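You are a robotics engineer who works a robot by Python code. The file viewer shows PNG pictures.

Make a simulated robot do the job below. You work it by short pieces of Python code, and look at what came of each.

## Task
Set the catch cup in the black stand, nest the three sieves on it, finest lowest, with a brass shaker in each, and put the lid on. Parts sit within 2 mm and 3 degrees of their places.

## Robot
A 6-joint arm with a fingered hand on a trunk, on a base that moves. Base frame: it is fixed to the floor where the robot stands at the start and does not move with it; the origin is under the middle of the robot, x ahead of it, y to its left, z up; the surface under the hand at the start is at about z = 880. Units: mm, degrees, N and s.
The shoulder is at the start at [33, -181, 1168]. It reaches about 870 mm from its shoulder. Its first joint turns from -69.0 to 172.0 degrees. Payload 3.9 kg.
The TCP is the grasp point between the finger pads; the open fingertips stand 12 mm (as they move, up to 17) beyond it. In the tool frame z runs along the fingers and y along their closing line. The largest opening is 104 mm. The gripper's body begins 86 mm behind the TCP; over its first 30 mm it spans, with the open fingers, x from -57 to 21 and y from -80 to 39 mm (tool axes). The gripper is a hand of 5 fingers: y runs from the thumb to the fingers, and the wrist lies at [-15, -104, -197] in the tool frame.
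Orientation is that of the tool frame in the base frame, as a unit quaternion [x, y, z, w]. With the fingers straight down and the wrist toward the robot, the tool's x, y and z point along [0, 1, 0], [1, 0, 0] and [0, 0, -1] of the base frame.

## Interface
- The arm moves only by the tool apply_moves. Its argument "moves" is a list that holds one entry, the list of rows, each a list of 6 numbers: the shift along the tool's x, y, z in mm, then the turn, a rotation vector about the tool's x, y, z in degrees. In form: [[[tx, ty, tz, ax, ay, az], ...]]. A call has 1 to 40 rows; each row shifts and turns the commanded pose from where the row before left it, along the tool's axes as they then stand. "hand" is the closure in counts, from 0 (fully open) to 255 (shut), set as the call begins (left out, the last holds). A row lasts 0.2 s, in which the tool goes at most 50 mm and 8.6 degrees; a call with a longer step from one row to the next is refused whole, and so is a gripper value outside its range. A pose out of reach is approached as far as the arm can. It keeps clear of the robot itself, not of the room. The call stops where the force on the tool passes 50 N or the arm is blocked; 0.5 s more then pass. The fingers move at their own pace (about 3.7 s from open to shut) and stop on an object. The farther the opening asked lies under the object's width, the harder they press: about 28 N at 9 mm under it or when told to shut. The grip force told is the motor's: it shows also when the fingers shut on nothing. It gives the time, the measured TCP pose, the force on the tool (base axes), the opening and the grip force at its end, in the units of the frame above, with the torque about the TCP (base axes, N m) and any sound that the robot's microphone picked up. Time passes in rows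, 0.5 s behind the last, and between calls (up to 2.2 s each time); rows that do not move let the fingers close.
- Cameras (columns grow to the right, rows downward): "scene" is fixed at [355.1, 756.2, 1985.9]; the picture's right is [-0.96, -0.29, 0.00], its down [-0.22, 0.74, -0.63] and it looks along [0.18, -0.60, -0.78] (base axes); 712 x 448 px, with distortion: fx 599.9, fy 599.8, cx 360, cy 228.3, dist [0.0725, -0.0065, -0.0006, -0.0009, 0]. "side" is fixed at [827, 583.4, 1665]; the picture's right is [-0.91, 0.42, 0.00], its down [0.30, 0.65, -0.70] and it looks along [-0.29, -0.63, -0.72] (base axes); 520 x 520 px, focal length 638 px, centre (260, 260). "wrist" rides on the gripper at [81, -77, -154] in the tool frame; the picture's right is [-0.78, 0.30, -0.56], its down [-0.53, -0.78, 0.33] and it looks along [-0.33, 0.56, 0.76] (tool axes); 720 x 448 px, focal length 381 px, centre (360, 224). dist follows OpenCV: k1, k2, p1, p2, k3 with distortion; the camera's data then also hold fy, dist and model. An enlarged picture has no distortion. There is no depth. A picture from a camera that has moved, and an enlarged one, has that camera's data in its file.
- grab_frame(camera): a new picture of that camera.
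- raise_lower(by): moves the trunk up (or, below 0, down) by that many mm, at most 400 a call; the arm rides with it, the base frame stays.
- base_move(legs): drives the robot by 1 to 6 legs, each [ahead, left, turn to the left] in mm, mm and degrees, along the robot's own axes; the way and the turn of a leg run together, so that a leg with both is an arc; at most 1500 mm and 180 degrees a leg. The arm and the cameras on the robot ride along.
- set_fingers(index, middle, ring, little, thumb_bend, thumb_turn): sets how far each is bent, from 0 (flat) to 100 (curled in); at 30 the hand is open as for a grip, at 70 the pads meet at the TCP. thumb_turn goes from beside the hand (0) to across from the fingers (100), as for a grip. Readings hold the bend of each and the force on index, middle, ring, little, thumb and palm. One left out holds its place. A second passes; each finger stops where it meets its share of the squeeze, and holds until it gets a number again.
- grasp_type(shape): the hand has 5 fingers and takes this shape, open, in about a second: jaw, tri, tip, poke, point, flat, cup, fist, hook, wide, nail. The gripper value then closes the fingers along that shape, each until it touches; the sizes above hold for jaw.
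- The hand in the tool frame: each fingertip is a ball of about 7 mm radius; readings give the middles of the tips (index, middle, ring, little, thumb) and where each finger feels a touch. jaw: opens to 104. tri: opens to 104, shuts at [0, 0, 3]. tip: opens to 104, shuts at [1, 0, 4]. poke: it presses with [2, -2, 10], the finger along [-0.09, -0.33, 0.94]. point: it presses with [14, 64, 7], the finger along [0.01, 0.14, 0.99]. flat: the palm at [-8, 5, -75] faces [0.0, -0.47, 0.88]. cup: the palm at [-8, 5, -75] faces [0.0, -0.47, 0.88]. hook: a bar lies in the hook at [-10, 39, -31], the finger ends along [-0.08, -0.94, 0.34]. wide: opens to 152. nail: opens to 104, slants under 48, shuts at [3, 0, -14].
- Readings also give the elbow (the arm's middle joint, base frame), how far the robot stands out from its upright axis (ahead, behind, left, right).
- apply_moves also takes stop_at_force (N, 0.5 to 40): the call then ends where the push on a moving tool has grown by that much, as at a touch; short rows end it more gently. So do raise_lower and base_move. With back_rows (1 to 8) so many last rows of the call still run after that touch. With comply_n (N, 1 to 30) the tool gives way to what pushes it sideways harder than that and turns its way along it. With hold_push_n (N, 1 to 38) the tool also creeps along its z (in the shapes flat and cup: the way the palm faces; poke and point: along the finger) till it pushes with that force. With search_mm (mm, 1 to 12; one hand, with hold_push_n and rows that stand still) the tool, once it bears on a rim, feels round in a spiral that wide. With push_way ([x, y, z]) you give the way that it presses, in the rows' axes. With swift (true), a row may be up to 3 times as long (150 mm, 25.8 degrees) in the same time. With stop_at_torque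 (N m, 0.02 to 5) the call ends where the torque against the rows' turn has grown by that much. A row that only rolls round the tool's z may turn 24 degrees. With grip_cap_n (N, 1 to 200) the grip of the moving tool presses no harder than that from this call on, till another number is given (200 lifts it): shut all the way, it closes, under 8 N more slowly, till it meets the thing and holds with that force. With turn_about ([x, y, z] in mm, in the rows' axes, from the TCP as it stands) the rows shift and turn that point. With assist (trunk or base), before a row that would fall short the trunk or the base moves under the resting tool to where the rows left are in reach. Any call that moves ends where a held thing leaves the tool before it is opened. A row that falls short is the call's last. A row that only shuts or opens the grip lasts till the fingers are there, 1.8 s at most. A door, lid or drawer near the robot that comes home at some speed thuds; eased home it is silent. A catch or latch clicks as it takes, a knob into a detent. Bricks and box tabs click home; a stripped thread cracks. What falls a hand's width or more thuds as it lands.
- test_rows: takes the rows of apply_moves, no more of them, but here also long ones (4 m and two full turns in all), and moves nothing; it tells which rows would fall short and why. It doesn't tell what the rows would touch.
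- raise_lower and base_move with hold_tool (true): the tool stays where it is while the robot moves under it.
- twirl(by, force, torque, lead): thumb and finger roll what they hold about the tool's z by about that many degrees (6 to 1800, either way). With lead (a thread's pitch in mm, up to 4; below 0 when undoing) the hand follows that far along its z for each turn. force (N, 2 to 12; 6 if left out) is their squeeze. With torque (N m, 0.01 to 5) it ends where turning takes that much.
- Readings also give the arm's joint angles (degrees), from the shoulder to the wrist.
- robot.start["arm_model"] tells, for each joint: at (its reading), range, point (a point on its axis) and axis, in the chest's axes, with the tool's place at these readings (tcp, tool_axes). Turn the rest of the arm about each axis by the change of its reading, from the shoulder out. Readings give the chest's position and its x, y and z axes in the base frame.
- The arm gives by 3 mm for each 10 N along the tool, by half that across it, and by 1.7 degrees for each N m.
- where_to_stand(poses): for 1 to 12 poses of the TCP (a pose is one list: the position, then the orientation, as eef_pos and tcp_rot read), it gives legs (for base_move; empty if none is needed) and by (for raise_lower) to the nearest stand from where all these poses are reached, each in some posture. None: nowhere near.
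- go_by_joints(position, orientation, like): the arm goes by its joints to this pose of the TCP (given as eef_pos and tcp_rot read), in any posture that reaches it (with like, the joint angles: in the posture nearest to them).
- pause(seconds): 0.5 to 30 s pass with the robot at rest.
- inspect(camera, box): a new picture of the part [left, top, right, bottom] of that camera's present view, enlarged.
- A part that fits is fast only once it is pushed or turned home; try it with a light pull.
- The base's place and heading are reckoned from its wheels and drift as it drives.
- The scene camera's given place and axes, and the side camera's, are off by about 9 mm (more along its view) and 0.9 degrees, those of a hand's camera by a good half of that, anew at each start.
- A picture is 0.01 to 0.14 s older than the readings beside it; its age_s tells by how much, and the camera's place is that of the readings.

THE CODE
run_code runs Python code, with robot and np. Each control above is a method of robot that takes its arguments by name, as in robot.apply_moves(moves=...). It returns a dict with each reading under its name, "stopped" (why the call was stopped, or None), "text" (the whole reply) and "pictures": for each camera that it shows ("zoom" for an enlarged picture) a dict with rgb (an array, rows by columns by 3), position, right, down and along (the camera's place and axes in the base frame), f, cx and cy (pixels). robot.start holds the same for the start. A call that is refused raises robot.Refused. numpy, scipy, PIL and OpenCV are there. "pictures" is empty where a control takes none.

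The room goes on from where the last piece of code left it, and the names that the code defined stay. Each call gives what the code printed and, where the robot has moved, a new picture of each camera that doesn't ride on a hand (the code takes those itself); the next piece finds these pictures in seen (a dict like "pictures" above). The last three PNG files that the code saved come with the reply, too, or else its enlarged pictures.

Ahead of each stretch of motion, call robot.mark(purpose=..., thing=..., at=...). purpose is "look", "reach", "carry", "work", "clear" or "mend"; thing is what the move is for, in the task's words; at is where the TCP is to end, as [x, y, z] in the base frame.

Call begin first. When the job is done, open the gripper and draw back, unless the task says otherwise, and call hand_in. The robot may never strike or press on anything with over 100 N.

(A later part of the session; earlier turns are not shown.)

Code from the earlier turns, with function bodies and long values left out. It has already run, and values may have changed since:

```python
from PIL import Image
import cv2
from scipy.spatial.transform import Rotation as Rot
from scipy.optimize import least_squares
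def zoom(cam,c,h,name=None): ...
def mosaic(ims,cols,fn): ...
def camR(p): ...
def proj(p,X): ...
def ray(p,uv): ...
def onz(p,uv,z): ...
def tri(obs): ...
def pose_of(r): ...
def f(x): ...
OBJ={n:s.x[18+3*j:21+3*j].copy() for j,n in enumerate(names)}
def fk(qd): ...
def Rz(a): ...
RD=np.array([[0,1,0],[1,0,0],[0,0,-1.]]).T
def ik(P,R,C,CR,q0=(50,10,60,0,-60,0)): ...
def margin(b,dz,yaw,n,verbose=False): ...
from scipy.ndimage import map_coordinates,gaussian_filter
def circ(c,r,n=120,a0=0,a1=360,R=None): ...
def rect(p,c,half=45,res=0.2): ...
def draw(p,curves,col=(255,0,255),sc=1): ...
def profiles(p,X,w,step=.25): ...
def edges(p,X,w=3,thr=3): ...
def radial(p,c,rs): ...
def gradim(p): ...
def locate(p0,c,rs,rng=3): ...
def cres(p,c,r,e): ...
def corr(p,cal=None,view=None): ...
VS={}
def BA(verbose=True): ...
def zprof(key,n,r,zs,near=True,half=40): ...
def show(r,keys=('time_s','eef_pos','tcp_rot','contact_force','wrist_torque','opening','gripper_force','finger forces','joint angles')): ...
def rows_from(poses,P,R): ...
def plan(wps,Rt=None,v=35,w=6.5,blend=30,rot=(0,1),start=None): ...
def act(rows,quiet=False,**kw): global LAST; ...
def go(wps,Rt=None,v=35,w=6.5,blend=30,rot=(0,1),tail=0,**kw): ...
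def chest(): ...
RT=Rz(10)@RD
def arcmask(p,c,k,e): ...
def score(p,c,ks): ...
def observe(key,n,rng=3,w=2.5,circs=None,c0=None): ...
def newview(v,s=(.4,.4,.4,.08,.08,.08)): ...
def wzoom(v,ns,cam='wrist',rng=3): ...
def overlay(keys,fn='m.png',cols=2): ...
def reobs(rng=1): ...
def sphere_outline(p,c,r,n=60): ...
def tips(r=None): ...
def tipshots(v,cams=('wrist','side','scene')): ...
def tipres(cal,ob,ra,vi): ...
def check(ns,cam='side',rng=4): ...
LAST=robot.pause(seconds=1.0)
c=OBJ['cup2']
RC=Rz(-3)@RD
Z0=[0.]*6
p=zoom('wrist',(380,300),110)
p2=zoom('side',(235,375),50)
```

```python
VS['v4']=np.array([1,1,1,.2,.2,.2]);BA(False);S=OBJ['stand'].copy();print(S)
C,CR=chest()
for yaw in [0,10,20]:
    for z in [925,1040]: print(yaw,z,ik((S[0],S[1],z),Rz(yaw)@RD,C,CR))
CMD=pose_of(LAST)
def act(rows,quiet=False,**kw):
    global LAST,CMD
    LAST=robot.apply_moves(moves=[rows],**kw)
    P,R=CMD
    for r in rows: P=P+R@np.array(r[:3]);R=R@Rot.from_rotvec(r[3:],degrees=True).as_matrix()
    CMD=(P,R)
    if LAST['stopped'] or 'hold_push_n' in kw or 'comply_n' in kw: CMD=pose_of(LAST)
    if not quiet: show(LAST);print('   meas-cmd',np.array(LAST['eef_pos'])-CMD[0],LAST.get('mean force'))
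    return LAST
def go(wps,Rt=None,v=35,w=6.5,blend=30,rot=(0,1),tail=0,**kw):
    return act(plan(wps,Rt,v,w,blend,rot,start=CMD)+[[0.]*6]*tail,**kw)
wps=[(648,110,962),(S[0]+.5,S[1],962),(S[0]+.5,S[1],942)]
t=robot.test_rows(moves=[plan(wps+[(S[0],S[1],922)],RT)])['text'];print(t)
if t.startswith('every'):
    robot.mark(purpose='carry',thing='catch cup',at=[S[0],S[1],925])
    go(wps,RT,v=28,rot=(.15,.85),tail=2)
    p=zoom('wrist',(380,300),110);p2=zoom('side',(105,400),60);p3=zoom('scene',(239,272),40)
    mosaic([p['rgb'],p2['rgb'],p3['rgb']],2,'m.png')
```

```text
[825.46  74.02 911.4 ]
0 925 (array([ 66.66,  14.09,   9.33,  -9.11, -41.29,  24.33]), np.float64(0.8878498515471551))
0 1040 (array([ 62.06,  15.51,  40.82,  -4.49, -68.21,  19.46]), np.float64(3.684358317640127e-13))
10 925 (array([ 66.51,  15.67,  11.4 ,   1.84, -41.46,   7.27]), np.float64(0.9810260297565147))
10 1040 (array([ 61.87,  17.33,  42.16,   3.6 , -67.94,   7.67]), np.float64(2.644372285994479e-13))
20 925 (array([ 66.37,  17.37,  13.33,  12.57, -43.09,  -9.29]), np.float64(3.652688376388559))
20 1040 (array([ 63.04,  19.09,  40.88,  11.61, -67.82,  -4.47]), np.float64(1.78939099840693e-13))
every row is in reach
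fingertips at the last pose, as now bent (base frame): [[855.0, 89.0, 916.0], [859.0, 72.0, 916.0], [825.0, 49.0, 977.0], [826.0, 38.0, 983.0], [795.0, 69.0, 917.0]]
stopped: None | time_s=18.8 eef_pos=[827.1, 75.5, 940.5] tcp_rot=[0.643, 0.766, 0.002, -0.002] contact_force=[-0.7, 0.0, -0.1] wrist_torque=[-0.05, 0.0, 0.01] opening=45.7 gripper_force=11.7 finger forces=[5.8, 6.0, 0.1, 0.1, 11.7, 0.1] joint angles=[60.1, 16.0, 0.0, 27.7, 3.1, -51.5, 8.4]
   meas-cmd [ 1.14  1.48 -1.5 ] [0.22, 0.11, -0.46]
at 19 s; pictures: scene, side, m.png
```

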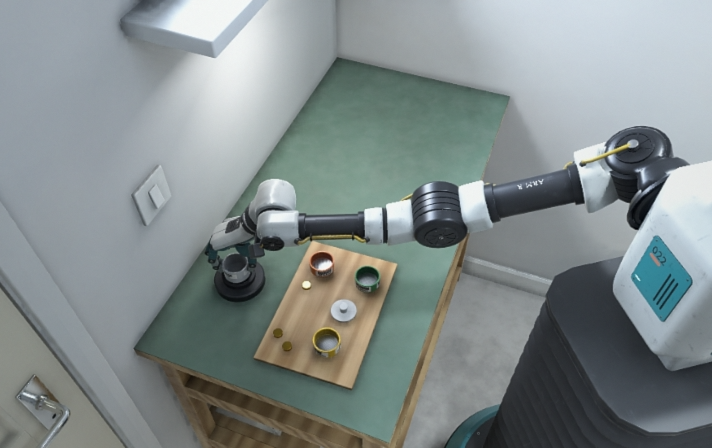

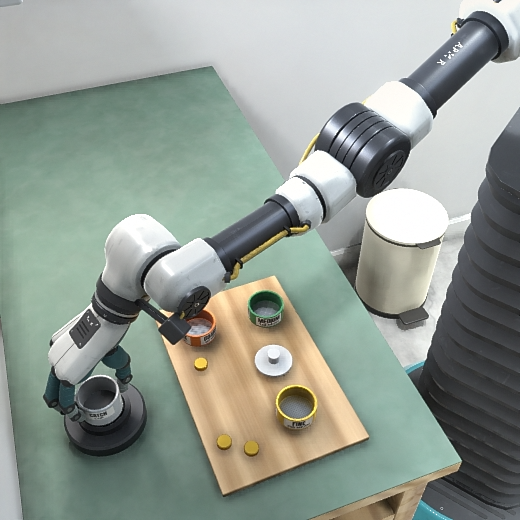

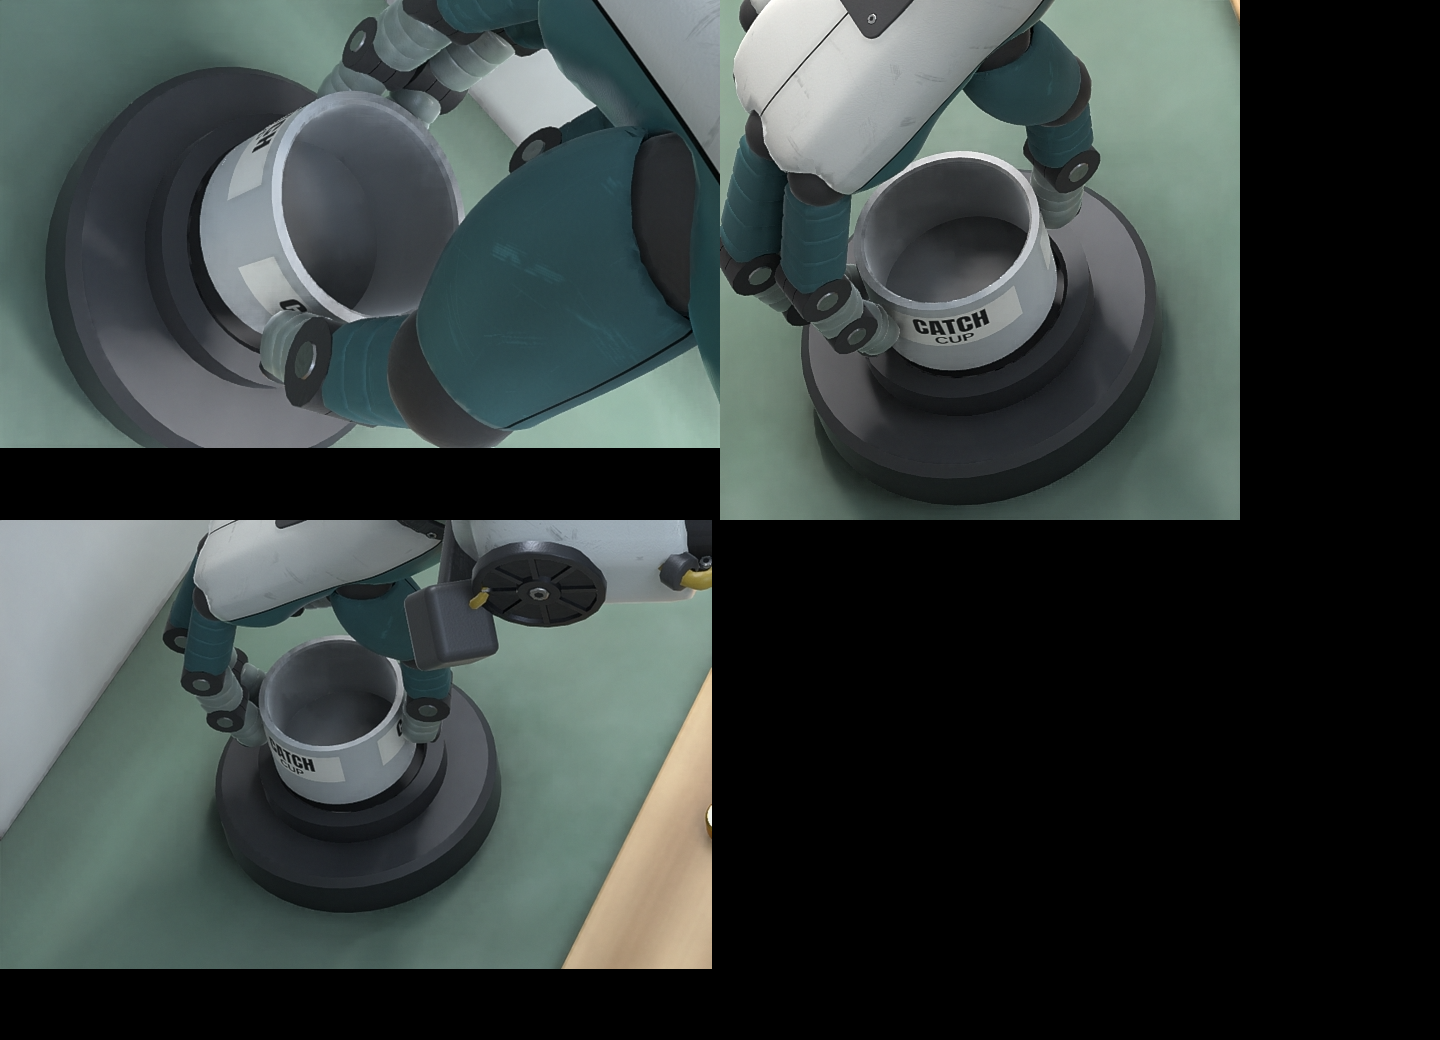

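```python
MODEL={'cup':[(27.55,0,None),(25.27,0,'far'),(27.55,-35.1,'near')],
 'sieve':[(27.55,0,None),(25.27,0,'far'),(27.55,-24.1,'near')],
 'rim':[(27.55,0,None),(25.27,0,'far')],
 'rimnear':[(27.55,0,'near')],
 'stand':[(36.05,0,'near'),(52.05,-11,None)],
 'sh':[(9.02,0,None)],'lid':[(9.09,0,None),(27.55,-16.6,'far'),(27.55,-20,'near')]}
def tiltR(t): return Rot.from_rotvec([t[0],t[1],0],degrees=True).as_matrix()
def shots(c,r=45,cams=('wrist','side','scene'),dz=(-30,5)):
    out=[]
    for cam in cams:
        fr=dict(robot.grab_frame(camera=cam)['pictures'][cam],cam=cam)
        uv=proj(corr(fr),np.r_[circ(np.array(c)+[0,0,dz[0]],r),circ(np.array(c)+[0,0,dz[1]],r)])
        cc=(uv.max(0)+uv.min(0))/2;h=min(220,max((uv.max(0)-uv.min(0))[1]/2,44 if cam=='side' else 38))
        p=zoom(cam,cc,h);p['cam']=cam;gradim(p);p['sm']=gaussian_filter(p['rgb'].astype(float),(0.8,0.8,0));out.append(corr(p))
    return out
def mpts(p,x,kind,n=90):
    R=tiltR(x[3:]);t=(p['position']-x[:3])[:2];t/=np.linalg.norm(t);out=[]
    for r,dz,arc in MODEL[kind]:
        c=x[:3]+R@[0,0,dz];X=circ(c,r,n,R=R);d=(X-c)[:,:2]@t/r
        out.append((X,np.ones(n,bool) if arc is None else (d<0.1 if arc=='far' else d>.25)))
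    return out
def sc2(p,x,kind):
    t=0
    for X,m in mpts(p,x,kind,60):
        uv=proj(p,X);tt=np.roll(uv,-1,0)-np.roll(uv,1,0);tt/=np.linalg.norm(tt,axis=1)[:,None]
        mx=(uv[:,0:1]-.5).astype(np.float32);my=(uv[:,1:2]-.5).astype(np.float32)
        gx=cv2.remap(p['gx'],mx,my,cv2.INTER_LINEAR)[:,0];gy=cv2.remap(p['gy'],mx,my,cv2.INTER_LINEAR)[:,0]
        gn=np.linalg.norm(gx*tt[:,1:2]-gy*tt[:,0:1],axis=1);gt=np.linalg.norm(gx*tt[:,0:1]+gy*tt[:,1:2],axis=1)
        t+=np.sum(np.sqrt(np.maximum(gn-2*gt,0))[m])
    return t
def cres3(p,x,r,dz,e):
    R=tiltR(x[3:]);c=x[:3]+R@[0,0,dz];n=R[:,2];d=ray(p,e)
    X=p['position']+d*(((c-p['position'])@n)/(d@n))[:,None];a=X-c;a/=np.linalg.norm(a,axis=1)[:,None]
    u0=proj(p,c+a*r);t=proj(p,c+a*r+.1*np.cross(n,a))-u0;t/=np.linalg.norm(t,axis=1)[:,None]
    return (e-u0)[:,0]*t[:,1]-(e-u0)[:,1]*t[:,0]
def fitpart(ps,c0,kind,rng=3,tilt=3.,zsig=5.,t0=(0,0),sv=.4,verbose=True):
    x0=np.r_[c0,t0].astype(float);xs=[]
    for p in ps:
        x=x0.copy()
        for R_,st in [(rng,.4),(.4,.13)]:
            g=np.arange(-R_,R_+1e-6,st);x=max((x+[a,b,0,0,0] for a in g for b in g),key=lambda y:sc2(p,y,kind))
        xs.append(x)
    y=np.r_[x0,np.concatenate([(x-x0)[:2] for x in xs])]
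    un=lambda y:[y[:5]+np.r_[y[5+2*i:7+2*i],0,0,0] for i in range(len(ps))]
    for w in [4,3,2.5]:
        E=[]
        for i,(p,x) in enumerate(zip(ps,un(y))):
            for (X,m),(r,dz,arc) in zip(mpts(p,x,kind),MODEL[kind]):
                e=edges(p,X,w,thr=1.2)
                if len(e):
                    uv=proj(p,X);k=np.argmin(np.linalg.norm(e[:,None]-uv[None],axis=2),1)
                    tt=(np.roll(uv,-1,0)-np.roll(uv,1,0))[k];tt/=np.linalg.norm(tt,axis=1)[:,None]
                    ij=np.clip(e.astype(int),0,[p['rgb'].shape[1]-1,p['rgb'].shape[0]-1]);gx=p['gx'][ij[:,1],ij[:,0]];gy=p['gy'][ij[:,1],ij[:,0]]
                    ok=np.linalg.norm(gx*tt[:,1:2]-gy*tt[:,0:1],axis=1)>3*np.linalg.norm(gx*tt[:,0:1]+gy*tt[:,1:2],axis=1)
                    e=e[m[k]&ok]
                if len(e)>3: E.append((i,r,dz,e))
        def f(y):
            xs=un(y);res=[y[5:]/sv,(y[3:5]-x0[3:])/tilt,[(y[2]-x0[2])/zsig]]
            for i,r,dz,e in E:
                q=cres3(ps[i],xs[i],r,dz,e)/.6;res.append(np.sign(q)*np.sqrt(np.log1p(q*q))*.5)
            return np.concatenate(res)
        y=least_squares(f,y,max_nfev=30).x
    for i,r,dz,e in E: ps[i].setdefault('marks',[]).append(e)
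    if verbose: print(kind,'c',y[:3],'tilt',y[3:5],'per-cam',y[5:],'n',[len(e[3]) for e in E],'res',np.round(np.median(np.abs(np.concatenate([cres3(ps[i],un(y)[i],r,dz,e) for i,r,dz,e in E]))),2))
    return y[:5],np.array(un(y))
def showfit(ps,fn='m.png'):
    ims=[]
    for p in ps:
        im=p['rgb'].copy()
        for e in p.get('marks',[]):
            for u in e: cv2.circle(im,(int(u[0]),int(u[1])),1,(255,0,255),-1)
        if im.shape[1]>600: im=im[:,im.shape[1]//2-260:im.shape[1]//2+260]
        ims.append(im)
    mosaic(ims,3,fn)
P,R=pose_of(LAST)
ps=shots(P,55,dz=(-40,10))
xc,xcs=fitpart(ps,P+[-1,0,11.3],'cup');xs_,xss=fitpart(ps,S,'stand',tilt=.05,zsig=.3)
print(xcs[:,:3]-xss[:,:3]);showfit(ps)
```

```text
cup c [826.21  76.13 952.15] tilt [-0.53  0.05] per-cam [-0.43 -0.6   0.43  0.31 -0.    0.29] n [58, 30, 31, 84, 46, 37, 74, 36, 37] res 0.23
stand c [825.16  74.01 911.69] tilt [-0.  0.] per-cam [-0.45 -0.36  0.3   0.17  0.16  0.19] n [32, 51, 33, 56, 36, 57] res 0.24
[[ 1.07  1.88 40.46]
 [ 1.18  2.26 40.46]
 [ 0.89  2.22 40.46]]
at 19 s; pictures: m.png
```

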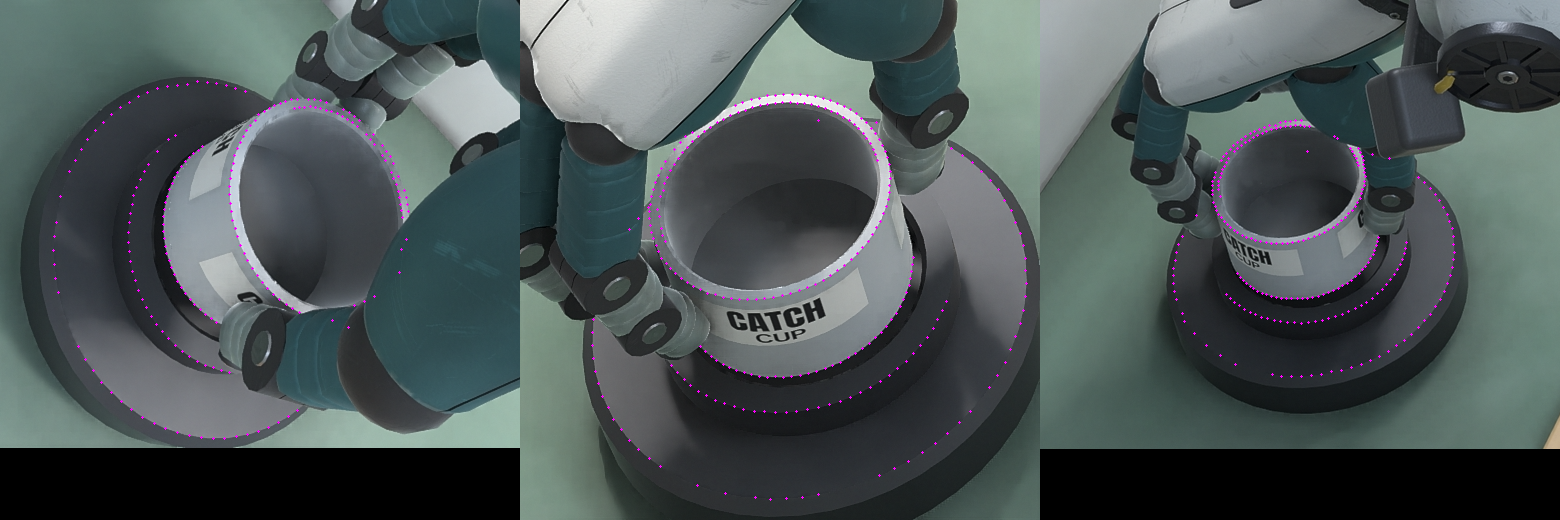

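```python
def steps(ds,Rt=None,**kw):
    P,R=CMD;poses=[];Q=P.copy()
    for d in ds: Q=Q+np.array(d,float);poses.append((Q,R if Rt is None else Rt))
    return act(rows_from(poses,P,R),**kw)
steps([(-1.0,-1.85,-1),(0,0,-2),(0,0,-3),(0,0,-4),(0,0,-3),(0,0,-2),(0,0,-1),(0,0,-1)],stop_at_force=4)
P,R=pose_of(LAST)
ps=shots(P,55,dz=(-40,10))
xc,xcs=fitpart(ps,P+[-1,0,11.5],'cup');xs_,xss=fitpart(ps,S,'stand',tilt=.05,zsig=.3)
print(xcs[:,:3]-xss[:,:3]);showfit(ps)
```

```text
stopped: stopped in row 6: the force on the tool changed by as much as was asked; the commanded pose now lies on the row's line, as far along as the tool got | time_s=20.5 eef_pos=[825.9, 74.2, 930.5] tcp_rot=[0.644, 0.765, 0.001, -0.003] contact_force=[0.2, -0.2, -0.1] wrist_torque=[0.02, 0.03, 0.01] opening=45.7 gripper_force=11.5 finger forces=[5.8, 6.1, 0.1, 0.1, 12.1, 0.1] joint angles=[60.2, 16.1, 0.0, 25.8, 3.3, -49.7, 8.2]
   meas-cmd [0. 0. 0.] None
cup c [826.23  72.56 942.16] tilt [1.76 0.15] per-cam [ 0.71 -0.22 -0.3   0.11 -0.41  0.11] n [37, 25, 21, 83, 46, 32, 73, 33, 34] res 0.25
stand c [825.57  73.39 911.5 ] tilt [ 0.   -0.01] per-cam [ 0.24 -1.31 -0.11  0.65 -0.13  0.66] n [25, 52, 35, 56, 31, 54] res 0.25
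[[ 1.13  0.26 30.66]
 [ 0.47 -1.37 30.66]
 [ 0.38 -1.38 30.66]]
at 21 s; pictures: scene, side, m.png
```

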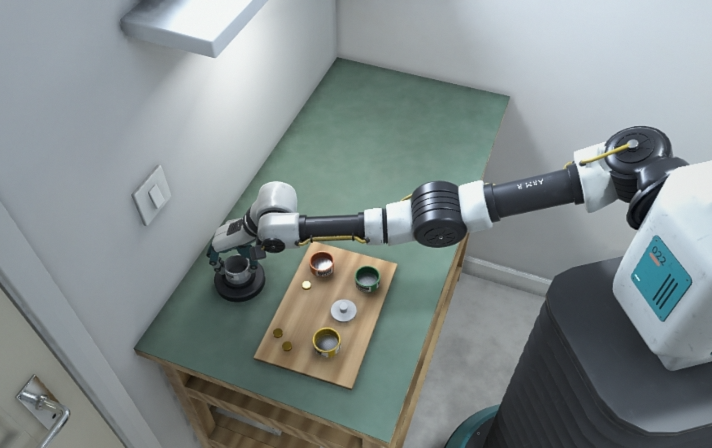

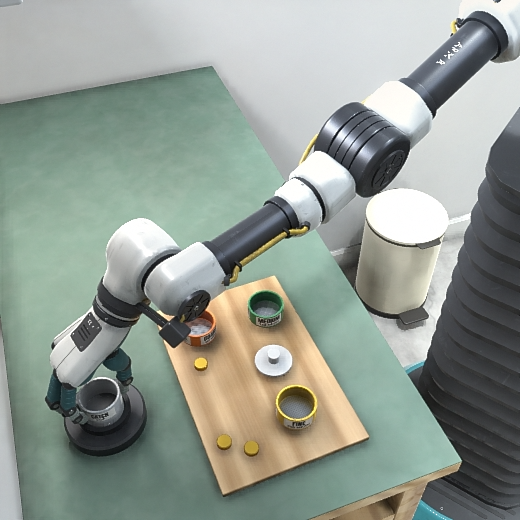

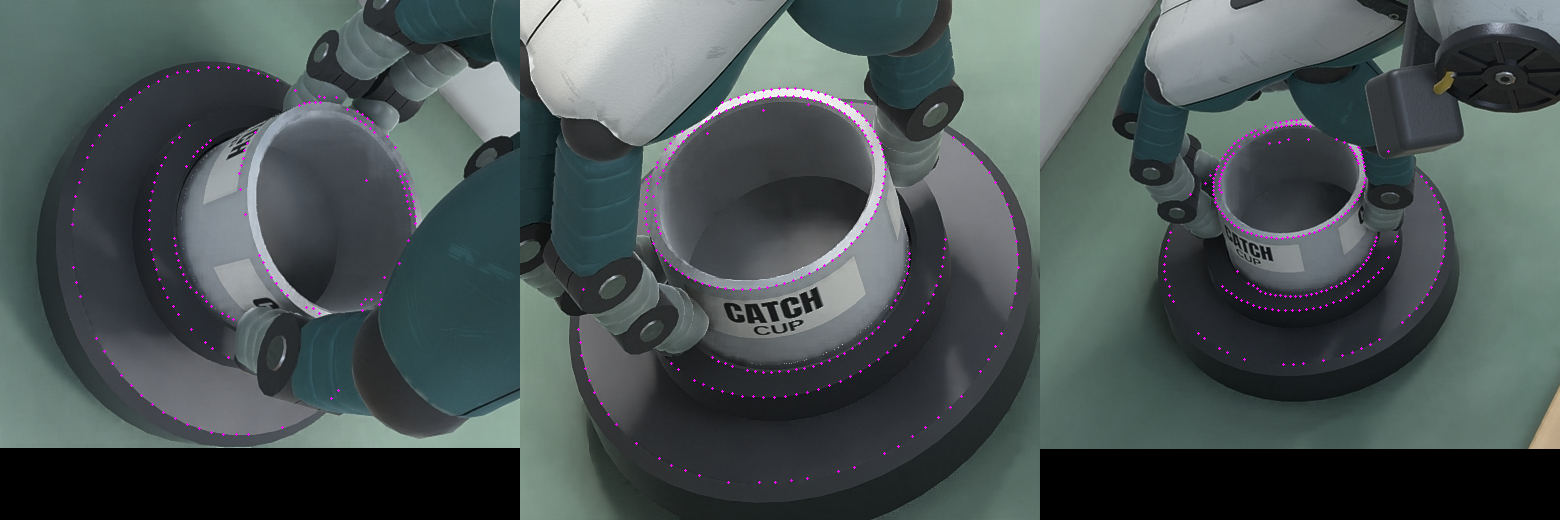

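```python
for p in ps: p['marks']=[]
xc,xcs=fitpart(ps,[826,72.3,942.2],'rim',t0=(3,0),tilt=5)
for p in ps: p['marks']=[]
xc,xcs=fitpart(ps,xc[:3],'rim',t0=xc[3:],tilt=5)
showfit(ps);print(LAST['text'],[p['age_s'] for p in ps])
mosaic([cv2.resize(ps[0]['rgb'][60:400,200:560],None,fx=2,fy=2),cv2.resize(ps[1]['rgb'][80:420,80:440],None,fx=2,fy=2)],2,'m2.png')
```

```text
rim c [825.78  72.41 943.17] tilt [1.88 0.01] per-cam [ 0.28 -1.84  0.15  0.93 -0.44  0.9 ] n [63, 30, 80, 46, 73, 33] res 0.25
rim c [825.75  72.43 943.23] tilt [ 1.88 -0.01] per-cam [ 0.26 -1.85  0.18  0.94 -0.44  0.91] n [62, 29, 80, 46, 73, 32] res 0.25
time_s: 20.5
eef_pos: [825.9, 74.2, 930.5]
tcp_rot: [0.644, 0.765, 0.001, -0.003]
contact_force: [0.2, -0.2, -0.1]
wrist_torque: [0.02, 0.03, 0.01]
opening: 45.7
gripper_force: 11.5
shape: tri
bend: [53.0, 52.0, 100.0, 100.0, 51.0, 100.0]
finger forces: [5.8, 6.1, 0.1, 0.1, 12.1, 0.1]
fingertips: [[9.5, 29.4, 4.4], [-8.5, 30.6, 3.6], [-25.5, -4.1, -66.1], [-37.1, -5.0, -71.6], [-1.0, -32.4, 3.0]]
touch: [[7.6, 24.3, 3.7], [-7.9, 25.0, 4.0], -, -, [-0.3, -28.9, 3.1]]
joint angles: [60.2, 16.1, 0.0, 25.8, 3.3, -49.7, 8.2]
elbow: [413.5, 19.5, 1172.3]
joints allow a turn about the tool's z of: [20.0, -10.0]
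trunk travel left (down, up): [-410.0, 47.0]
robot x, y, heading: [16.9, 105.0, 30.7]
stands out: [743.0, 326.0, 296.0, 504.0]
chest position: [-3.3, 86.0, 1307.6]
chest axes: [[0.861, 0.5085, -0.0088], [-0.5085, 0.8611, 0.0031], [0.0092, 0.0019, 1.0]]
stopped in row 6: the force on the tool changed by as much as was asked; the commanded pose now lies on the row's line, as far along as the tool got [0.045, 0.076, 0.08]
at 21 s; pictures: m.png, m2.png
```

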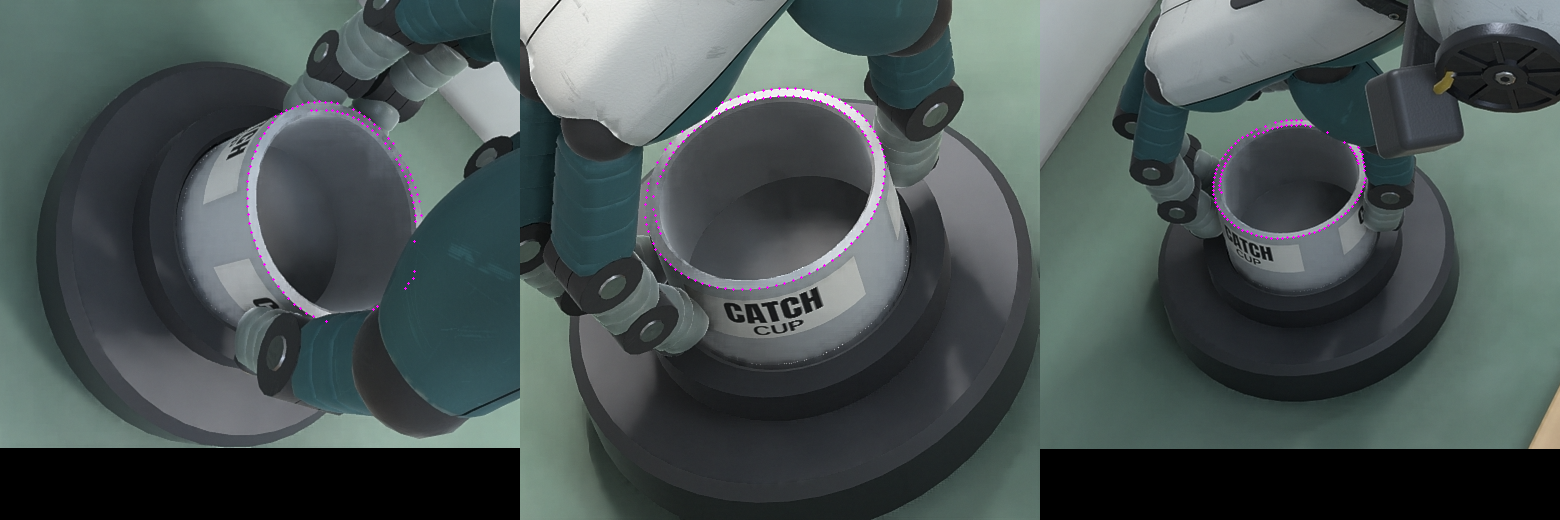

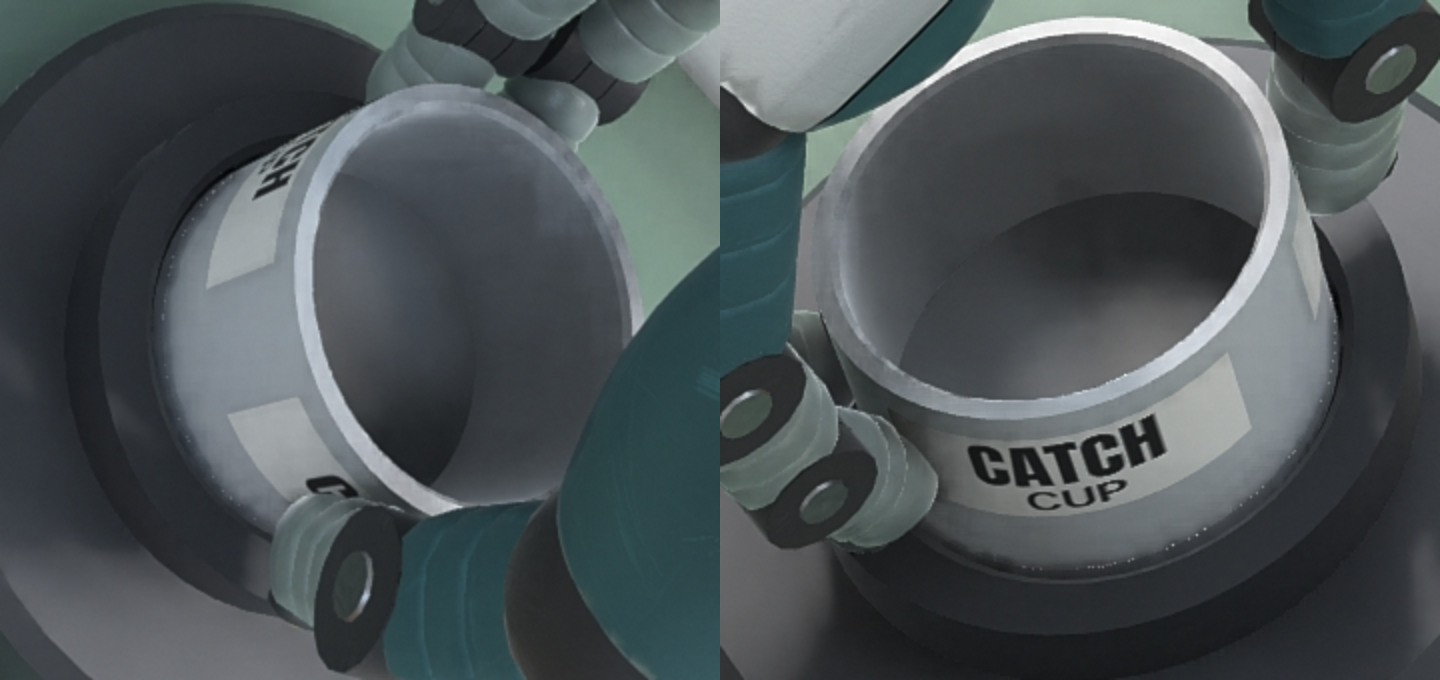

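```python
steps([(-.2,-.2,-1),(0,0,-1.5),(0,0,-1.5),(0,0,-1.5),(0,0,-1),(0,0,-1),(0,0,-.5),(0,0,0),(0,0,0)],stop_at_force=7)
P,R=pose_of(LAST)
ps=shots(P,55,dz=(-40,10))
xc,xcs=fitpart(ps,P+[-.5,-.5,12],'rim');xs_,xss=fitpart(ps,S,'stand',tilt=.05,zsig=.3)
print(xcs[:,:3]-xss[:,:3]);showfit(ps)
```

```text
stopped: None | time_s=22.5 eef_pos=[826.2, 74.8, 924.7] tcp_rot=[0.643, 0.766, 0.002, -0.002] contact_force=[-1.0, 1.2, 1.9] wrist_torque=[-0.01, 0.02, 0.04] opening=46.0 gripper_force=12.2 finger forces=[5.8, 5.9, 0.1, 0.0, 12.3, 0.0] joint angles=[62.5, 15.9, 0.0, 20.0, 3.0, -46.1, 7.7]
   meas-cmd [0.5 0.8 2.2] [-1.1, 0.94, 3.01]
rim c [825.97  73.47 936.22] tilt [ 0.04 -0.05] per-cam [-0.11 -0.05  0.01 -0.    0.1   0.05] n [59, 26, 81, 43, 74, 31] res 0.03
stand c [825.41  73.93 911.36] tilt [ 0.   -0.01] per-cam [-0.12 -0.06  0.05  0.03  0.07  0.02] n [25, 56, 31, 60, 29, 48] res 0.23
[[ 0.57 -0.45 24.87]
 [ 0.52 -0.49 24.87]
 [ 0.6  -0.43 24.87]]
at 23 s; pictures: scene, side, m.png
```

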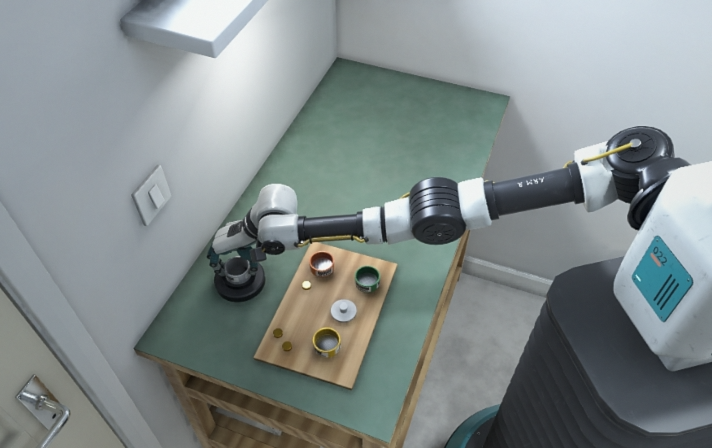

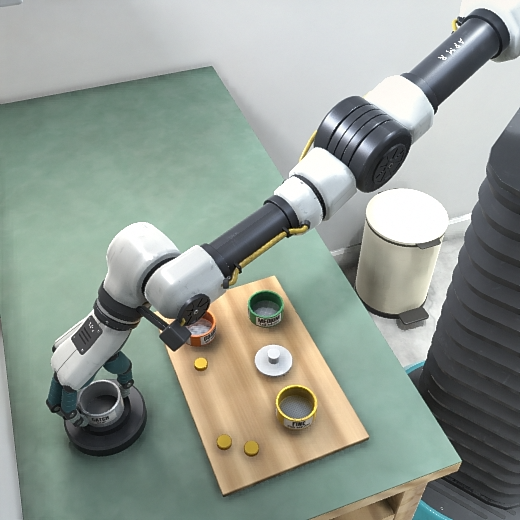

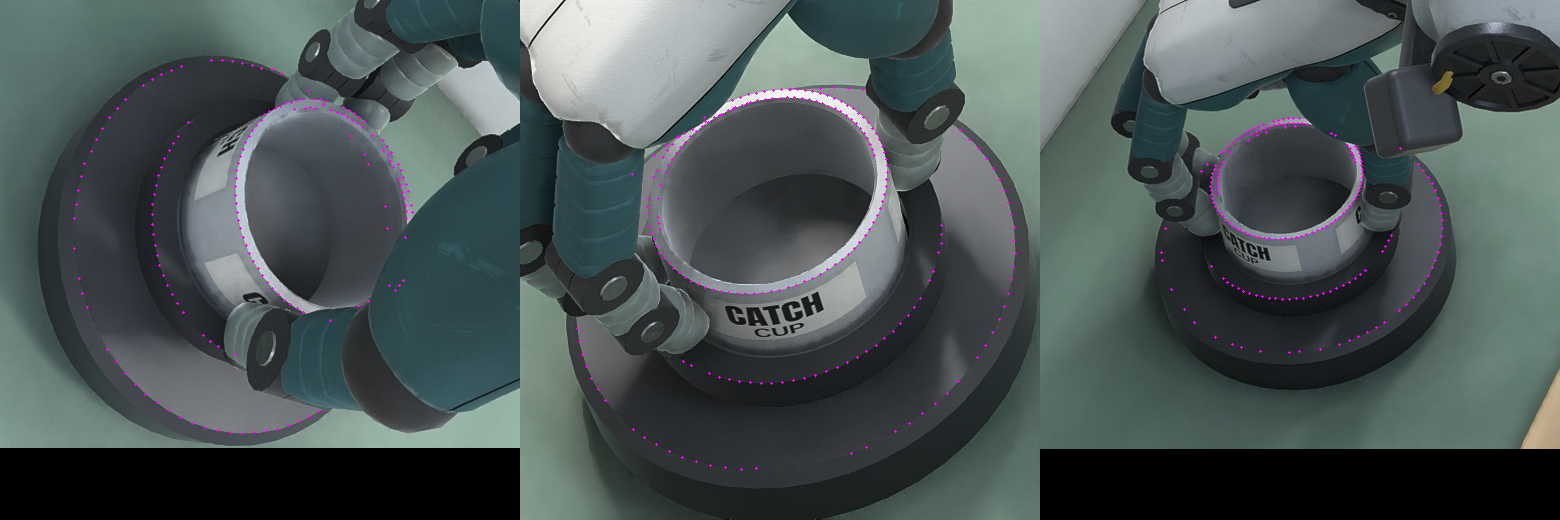

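```python
CUP=xc[:3].copy()
robot.mark(purpose='clear',thing='catch cup',at=[826,74,965])
act([Z0]*2,hand=70)
F=OBJ['fine']
robot.mark(purpose='reach',thing='fine sieve',at=[F[0],F[1],912])
go([(CMD[0][0],CMD[0][1],972),(F[0],F[1],968),(F[0],F[1],942)],RT,v=32,blend=22,tail=1)
ps=shots(F,40);xf,_=fitpart(ps,F,'sieve',rng=4);showfit(ps)
fitpart(shots(CUP,40,cams=('side','scene')),CUP,'rim');
```

```text
stopped: None | time_s=25.0 eef_pos=[825.2, 73.5, 920.7] tcp_rot=[0.643, 0.766, 0.001, -0.003] contact_force=[-1.1, -0.3, 1.2] wrist_torque=[-0.02, 0.0, 0.03] opening=76.8 gripper_force=0.1 finger forces=[0.1, 0.1, 0.0, 0.0, 0.0, 0.0] joint angles=[61.3, 16.0, 0.0, 21.9, 3.1, -47.0, 7.9]
   meas-cmd [-0.5 -0.5 -1.8] [-0.2, 0.33, 0.68]
stopped: None | time_s=28.5 eef_pos=[589.9, 181.1, 940.5] tcp_rot=[0.642, 0.767, -0.002, 0.002] contact_force=[-0.2, -0.6, 0.5] wrist_torque=[-0.03, -0.02, 0.02] opening=76.8 gripper_force=0.0 finger forces=[0.1, 0.1, 0.0, 0.0, 0.0, 0.0] joint angles=[20.9, -7.7, 0.0, 97.6, -20.0, -82.8, 16.8]
   meas-cmd [ 1.57 -1.83 -1.5 ] None
sieve c [588.36 182.98 920.37] tilt [ 0.09 -0.06] per-cam [-0.04 -0.81  0.27  0.4  -0.23  0.41] n [90, 48, 36, 67, 36, 33, 90, 48, 34] res 0.23
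rim c [825.88  73.88 936.8 ] tilt [-0.04 -0.  ] per-cam [ 0.08 -0.02 -0.08  0.02] n [90, 48, 90, 45] res 0.01
at 29 s; pictures: scene, side, m.png
```

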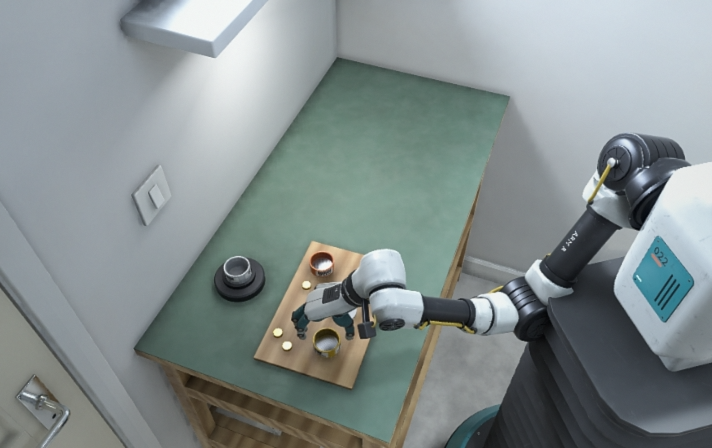

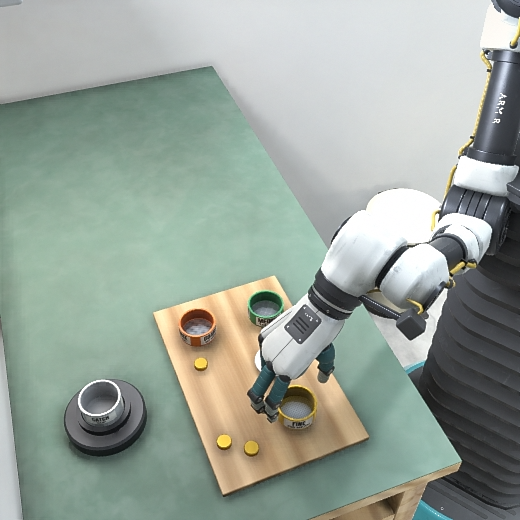

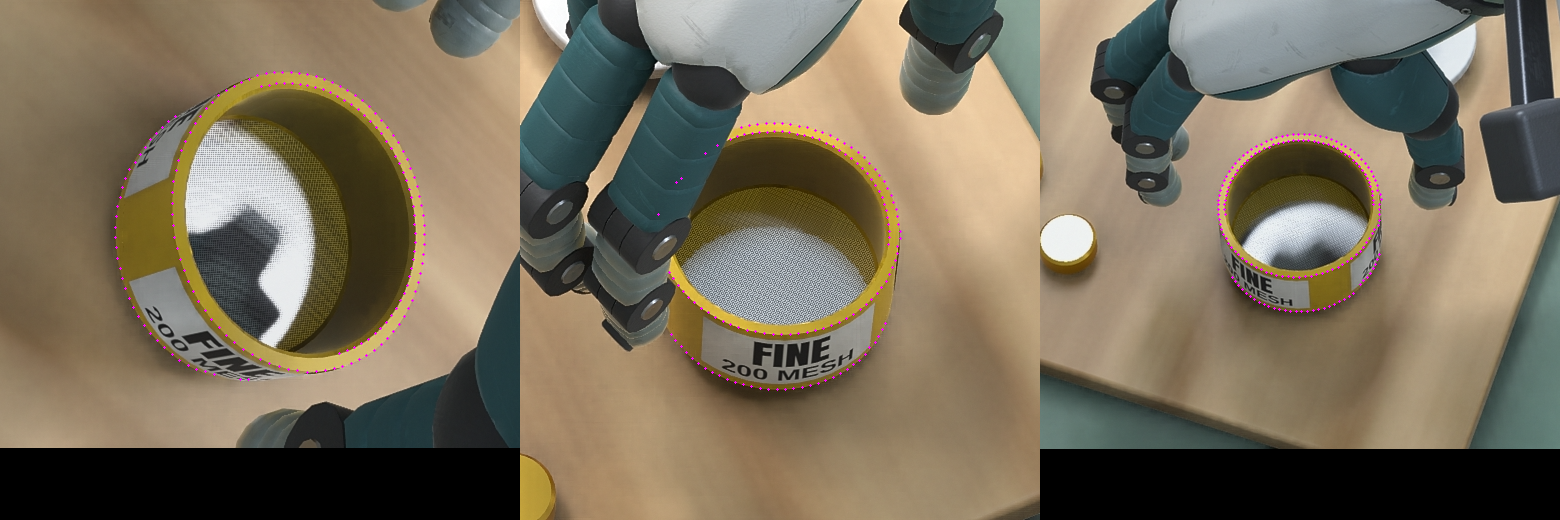

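```python
CMD=(CMD[0]+[0,-.5,-1.5],CMD[1])
go([(F[0]+.7,F[1]+.1,912)],RT,v=12)
print(LAST['fingertips'])
if np.linalg.norm(np.array(LAST['eef_pos'])-CMD[0])<3.5:
    act([Z0]*4,hand=255,grip_cap_n=12)
    ps=shots(F,40);xf,_=fitpart(ps,F,'sieve',rng=4);showfit(ps);print(LAST['fingertips'],LAST.get('touch'))
```

```text
stopped: None | time_s=29.6 eef_pos=[590.1, 180.9, 912.8] tcp_rot=[0.642, 0.767, -0.002, 0.002] contact_force=[0.4, 0.0, -0.3] wrist_torque=[0.0, 0.0, -0.02] opening=76.8 gripper_force=0.0 finger forces=[0.0, 0.1, 0.1, 0.0, 0.0, 0.0] joint angles=[19.1, -7.2, 0.0, 94.6, -19.7, -78.3, 18.3]
   meas-cmd [ 1.07 -2.13  0.8 ] None
[[9.8, 45.9, 3.6], [-9.0, 45.0, 3.9], [-25.6, -7.8, -55.0], [-37.3, -8.3, -61.9], [0.0, -46.1, 2.4]]
stopped: None | time_s=32.2 eef_pos=[590.1, 181.0, 913.0] tcp_rot=[0.642, 0.767, -0.002, 0.002] contact_force=[-0.2, -0.9, 0.8] wrist_torque=[0.05, 0.02, -0.02] opening=46.4 gripper_force=12.0 finger forces=[6.6, 5.7, 0.0, 0.0, 12.3, 0.0] joint angles=[19.1, -7.2, 0.0, 94.6, -19.7, -78.2, 18.3]
   meas-cmd [ 1.07 -2.03  1.  ] [-0.09, 0.03, -0.02]
sieve c [587.33 182.62 920.09] tilt [-0.75 -0.12] per-cam [-0.01 -0.47  0.09  0.23 -0.09  0.24] n [74, 47, 31, 54, 22, 26, 72, 48, 38] res 0.02
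[[9.4, 29.0, 4.4], [-9.1, 27.4, 4.3], [-25.1, -5.6, -63.7], [-35.7, -7.6, -68.4], [-0.1, -35.2, 3.3]] [[7.8, 23.6, 4.3], [-6.8, 22.1, 3.8], None, None, [-0.7, -28.3, 2.5]]
at 32 s; pictures: scene, side, m.png
```

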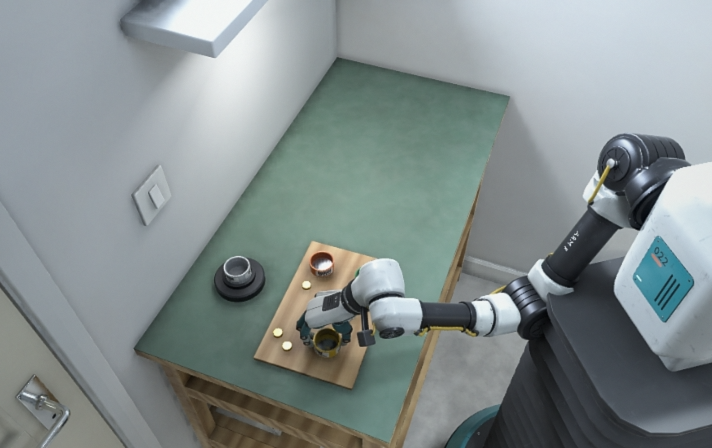

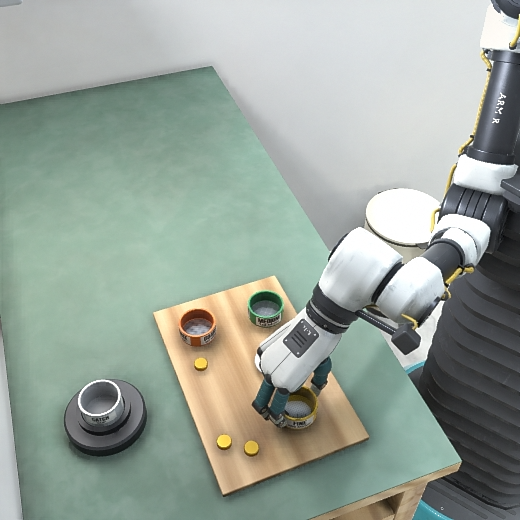

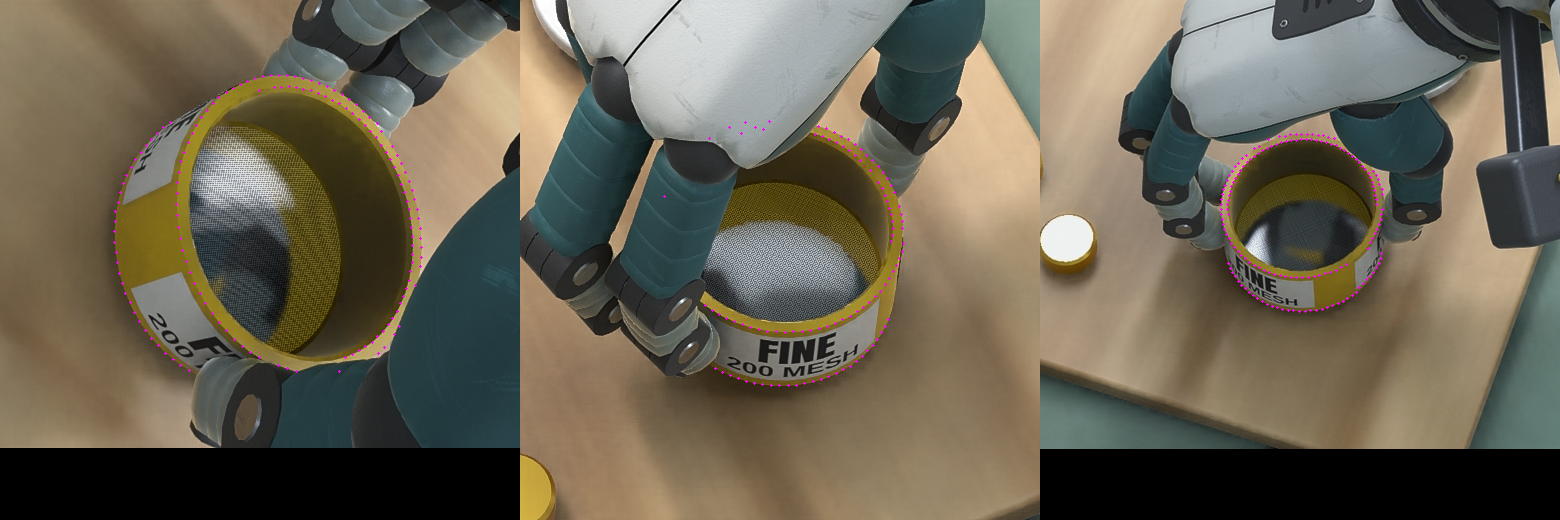

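```python
def carry_to(top_now,target_top,zc,Rt=None,v=28,bias=(0,0,0)):
    P,R=pose_of(LAST);Rt=CMD[1] if Rt is None else Rt
    off=Rt@R.T@(np.array(top_now)-P);G=np.array(target_top)-off+bias
    zc=max(zc,G[2]+14)
    go([(CMD[0][0],CMD[0][1],zc),(G[0],G[1],zc),G],Rt,v=v,blend=25,rot=(.15,.85),tail=3)
    return off
def meas(kind,off,below,bkind,dz=(-50,5)):
    global ps
    P,R=pose_of(LAST);ps=shots(P+off,40,dz=dz)
    x,xs=fitpart(ps,P+off,kind,zsig=1.5);b,bs=fitpart(ps,below,bkind,tilt=.05,zsig=.1,rng=2)
    h={'sieve':30,'lid':26,'sh':8}[kind]
    foot=xs[:,:3]+tiltR(x[3:])@[0,0,-h]
    print('foot - below per cam\n',foot-bs[:,:3],'\nfoot - known',foot.mean(0)-below);showfit(ps)
    return x
MODEL['cupnear']=[(27.55,0,'near')]
CUP=np.array([825.9,73.55,936.3])
robot.mark(purpose='carry',thing='fine sieve',at=[828,73,954])
off=carry_to([587.4,182.3,919.5],CUP+[0,0,34.5],975,RT)
x=meas('sieve',off,CUP,'cupnear')
```

```text
stopped: None | time_s=36.5 eef_pos=[827.6, 71.9, 964.3] tcp_rot=[0.642, 0.767, -0.002, 0.002] contact_force=[1.0, -0.5, 0.5] wrist_torque=[0.0, 0.01, 0.0] opening=45.9 gripper_force=12.1 finger forces=[6.5, 5.7, 0.0, 0.0, 12.2, 0.1] joint angles=[59.1, 16.7, 0.0, 34.1, 3.5, -57.0, 7.7]
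   meas-cmd [-0.99 -0.38  0.01] [0.04, -0.11, -0.26]
sieve c [825.53  74.01 972.22] tilt [-0.58  0.04] per-cam [-0.18  0.11  0.18 -0.07 -0.   -0.03] n [77, 45, 30, 89, 47, 34, 87, 41, 35] res 0.02
cupnear c [827.19  72.61 936.32] tilt [-0.  0.] per-cam [ 0.29 -0.61 -1.18  0.84  0.89 -0.23] n [26, 36, 32] res 0.27
foot - below per cam
 [[-2.15  1.82  5.91]
 [-0.31  0.18  5.91]
 [-2.57  1.29  5.91]] 
foot - known [-0.39  0.15  5.93]
at 36 s; pictures: scene, side, m.png
```

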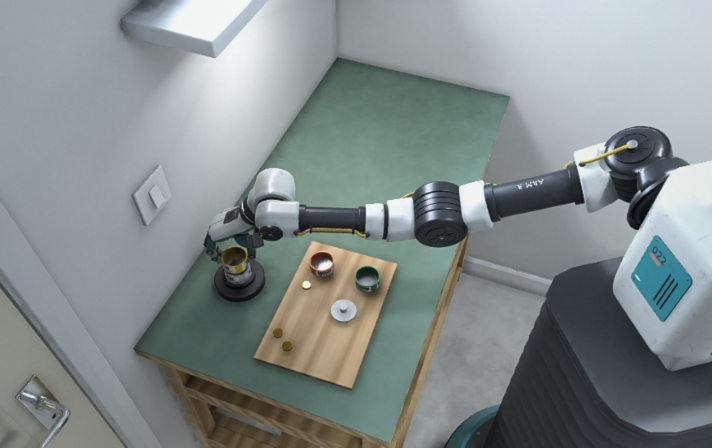

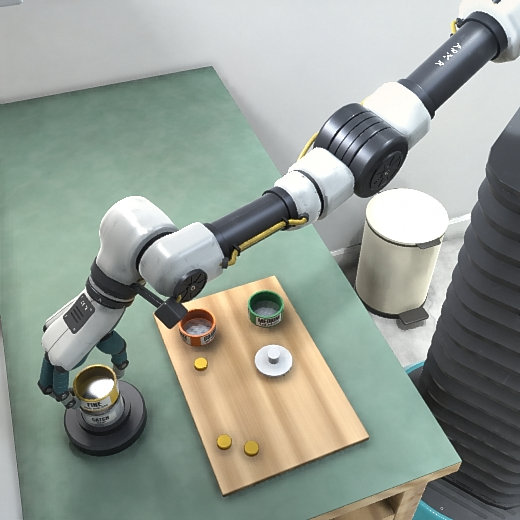

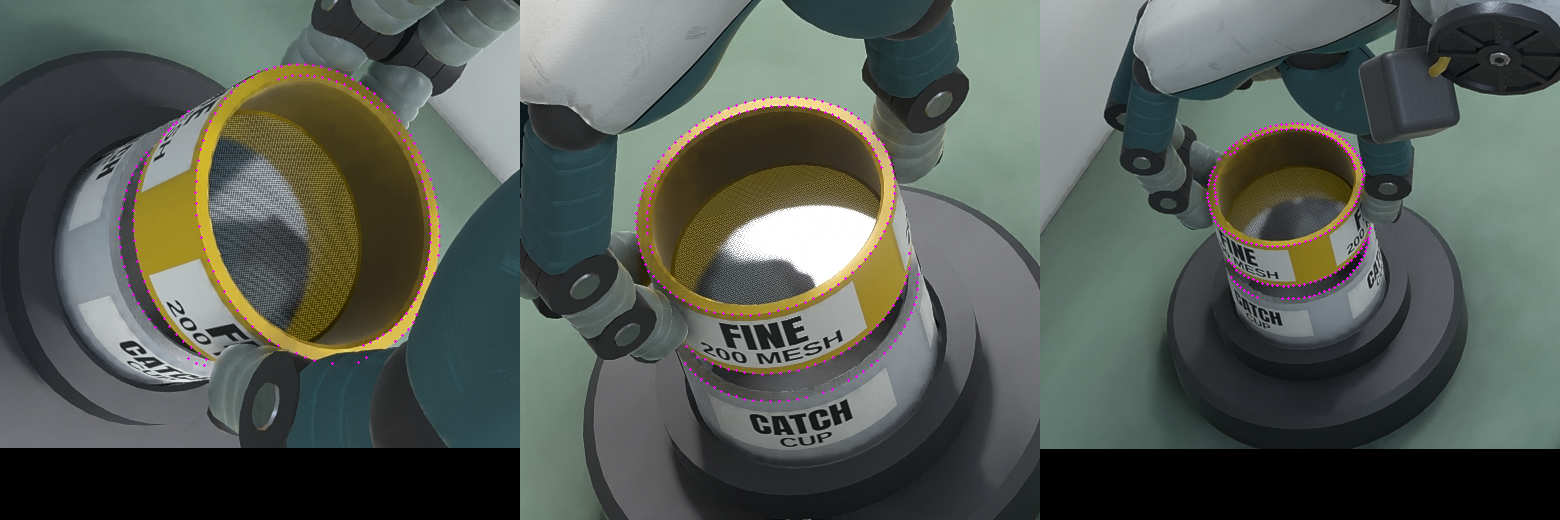

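```python
def seat(dx,dy,depth,F=7):
    n=int(np.ceil(depth/1.9));w=np.minimum(1,np.minimum(np.arange(n)+1.2,n-np.arange(n))/2.5);w=w/w.sum()*depth
    ds=[np.array([0,0,-a]) for a in w];ds[0][:2]=np.array([dx,dy])*.6;ds[1][:2]=np.array([dx,dy])*.4
    return steps(ds+[(0,0,0)]*2,stop_at_force=F)
seat(0,0,13)
P,R=pose_of(LAST);ps=shots(P+off,40,dz=(-50,5));x,_=fitpart(ps,P+off,'rim',zsig=1.5);print(x[:3]-CUP);showfit(ps)
```

```text
stopped: None | time_s=38.4 eef_pos=[829.6, 73.0, 953.1] tcp_rot=[0.642, 0.767, -0.002, 0.001] contact_force=[-0.5, -0.8, 1.1] wrist_torque=[0.01, 0.08, 0.0] opening=45.6 gripper_force=11.9 finger forces=[6.1, 5.3, 0.0, 0.0, 12.4, 0.0] joint angles=[60.9, 16.4, 0.0, 28.5, 3.1, -53.2, 7.5]
   meas-cmd [1.01 0.72 1.81] [-1.48, -0.3, 0.32]
rim c [827.15  74.01 960.36] tilt [-0.14  0.37] per-cam [-0.49  0.14  0.2  -0.1   0.29 -0.04] n [75, 46, 89, 48, 88, 46] res 0.03
[ 1.25  0.46 24.06]
at 38 s; pictures: scene, side, m.png
```

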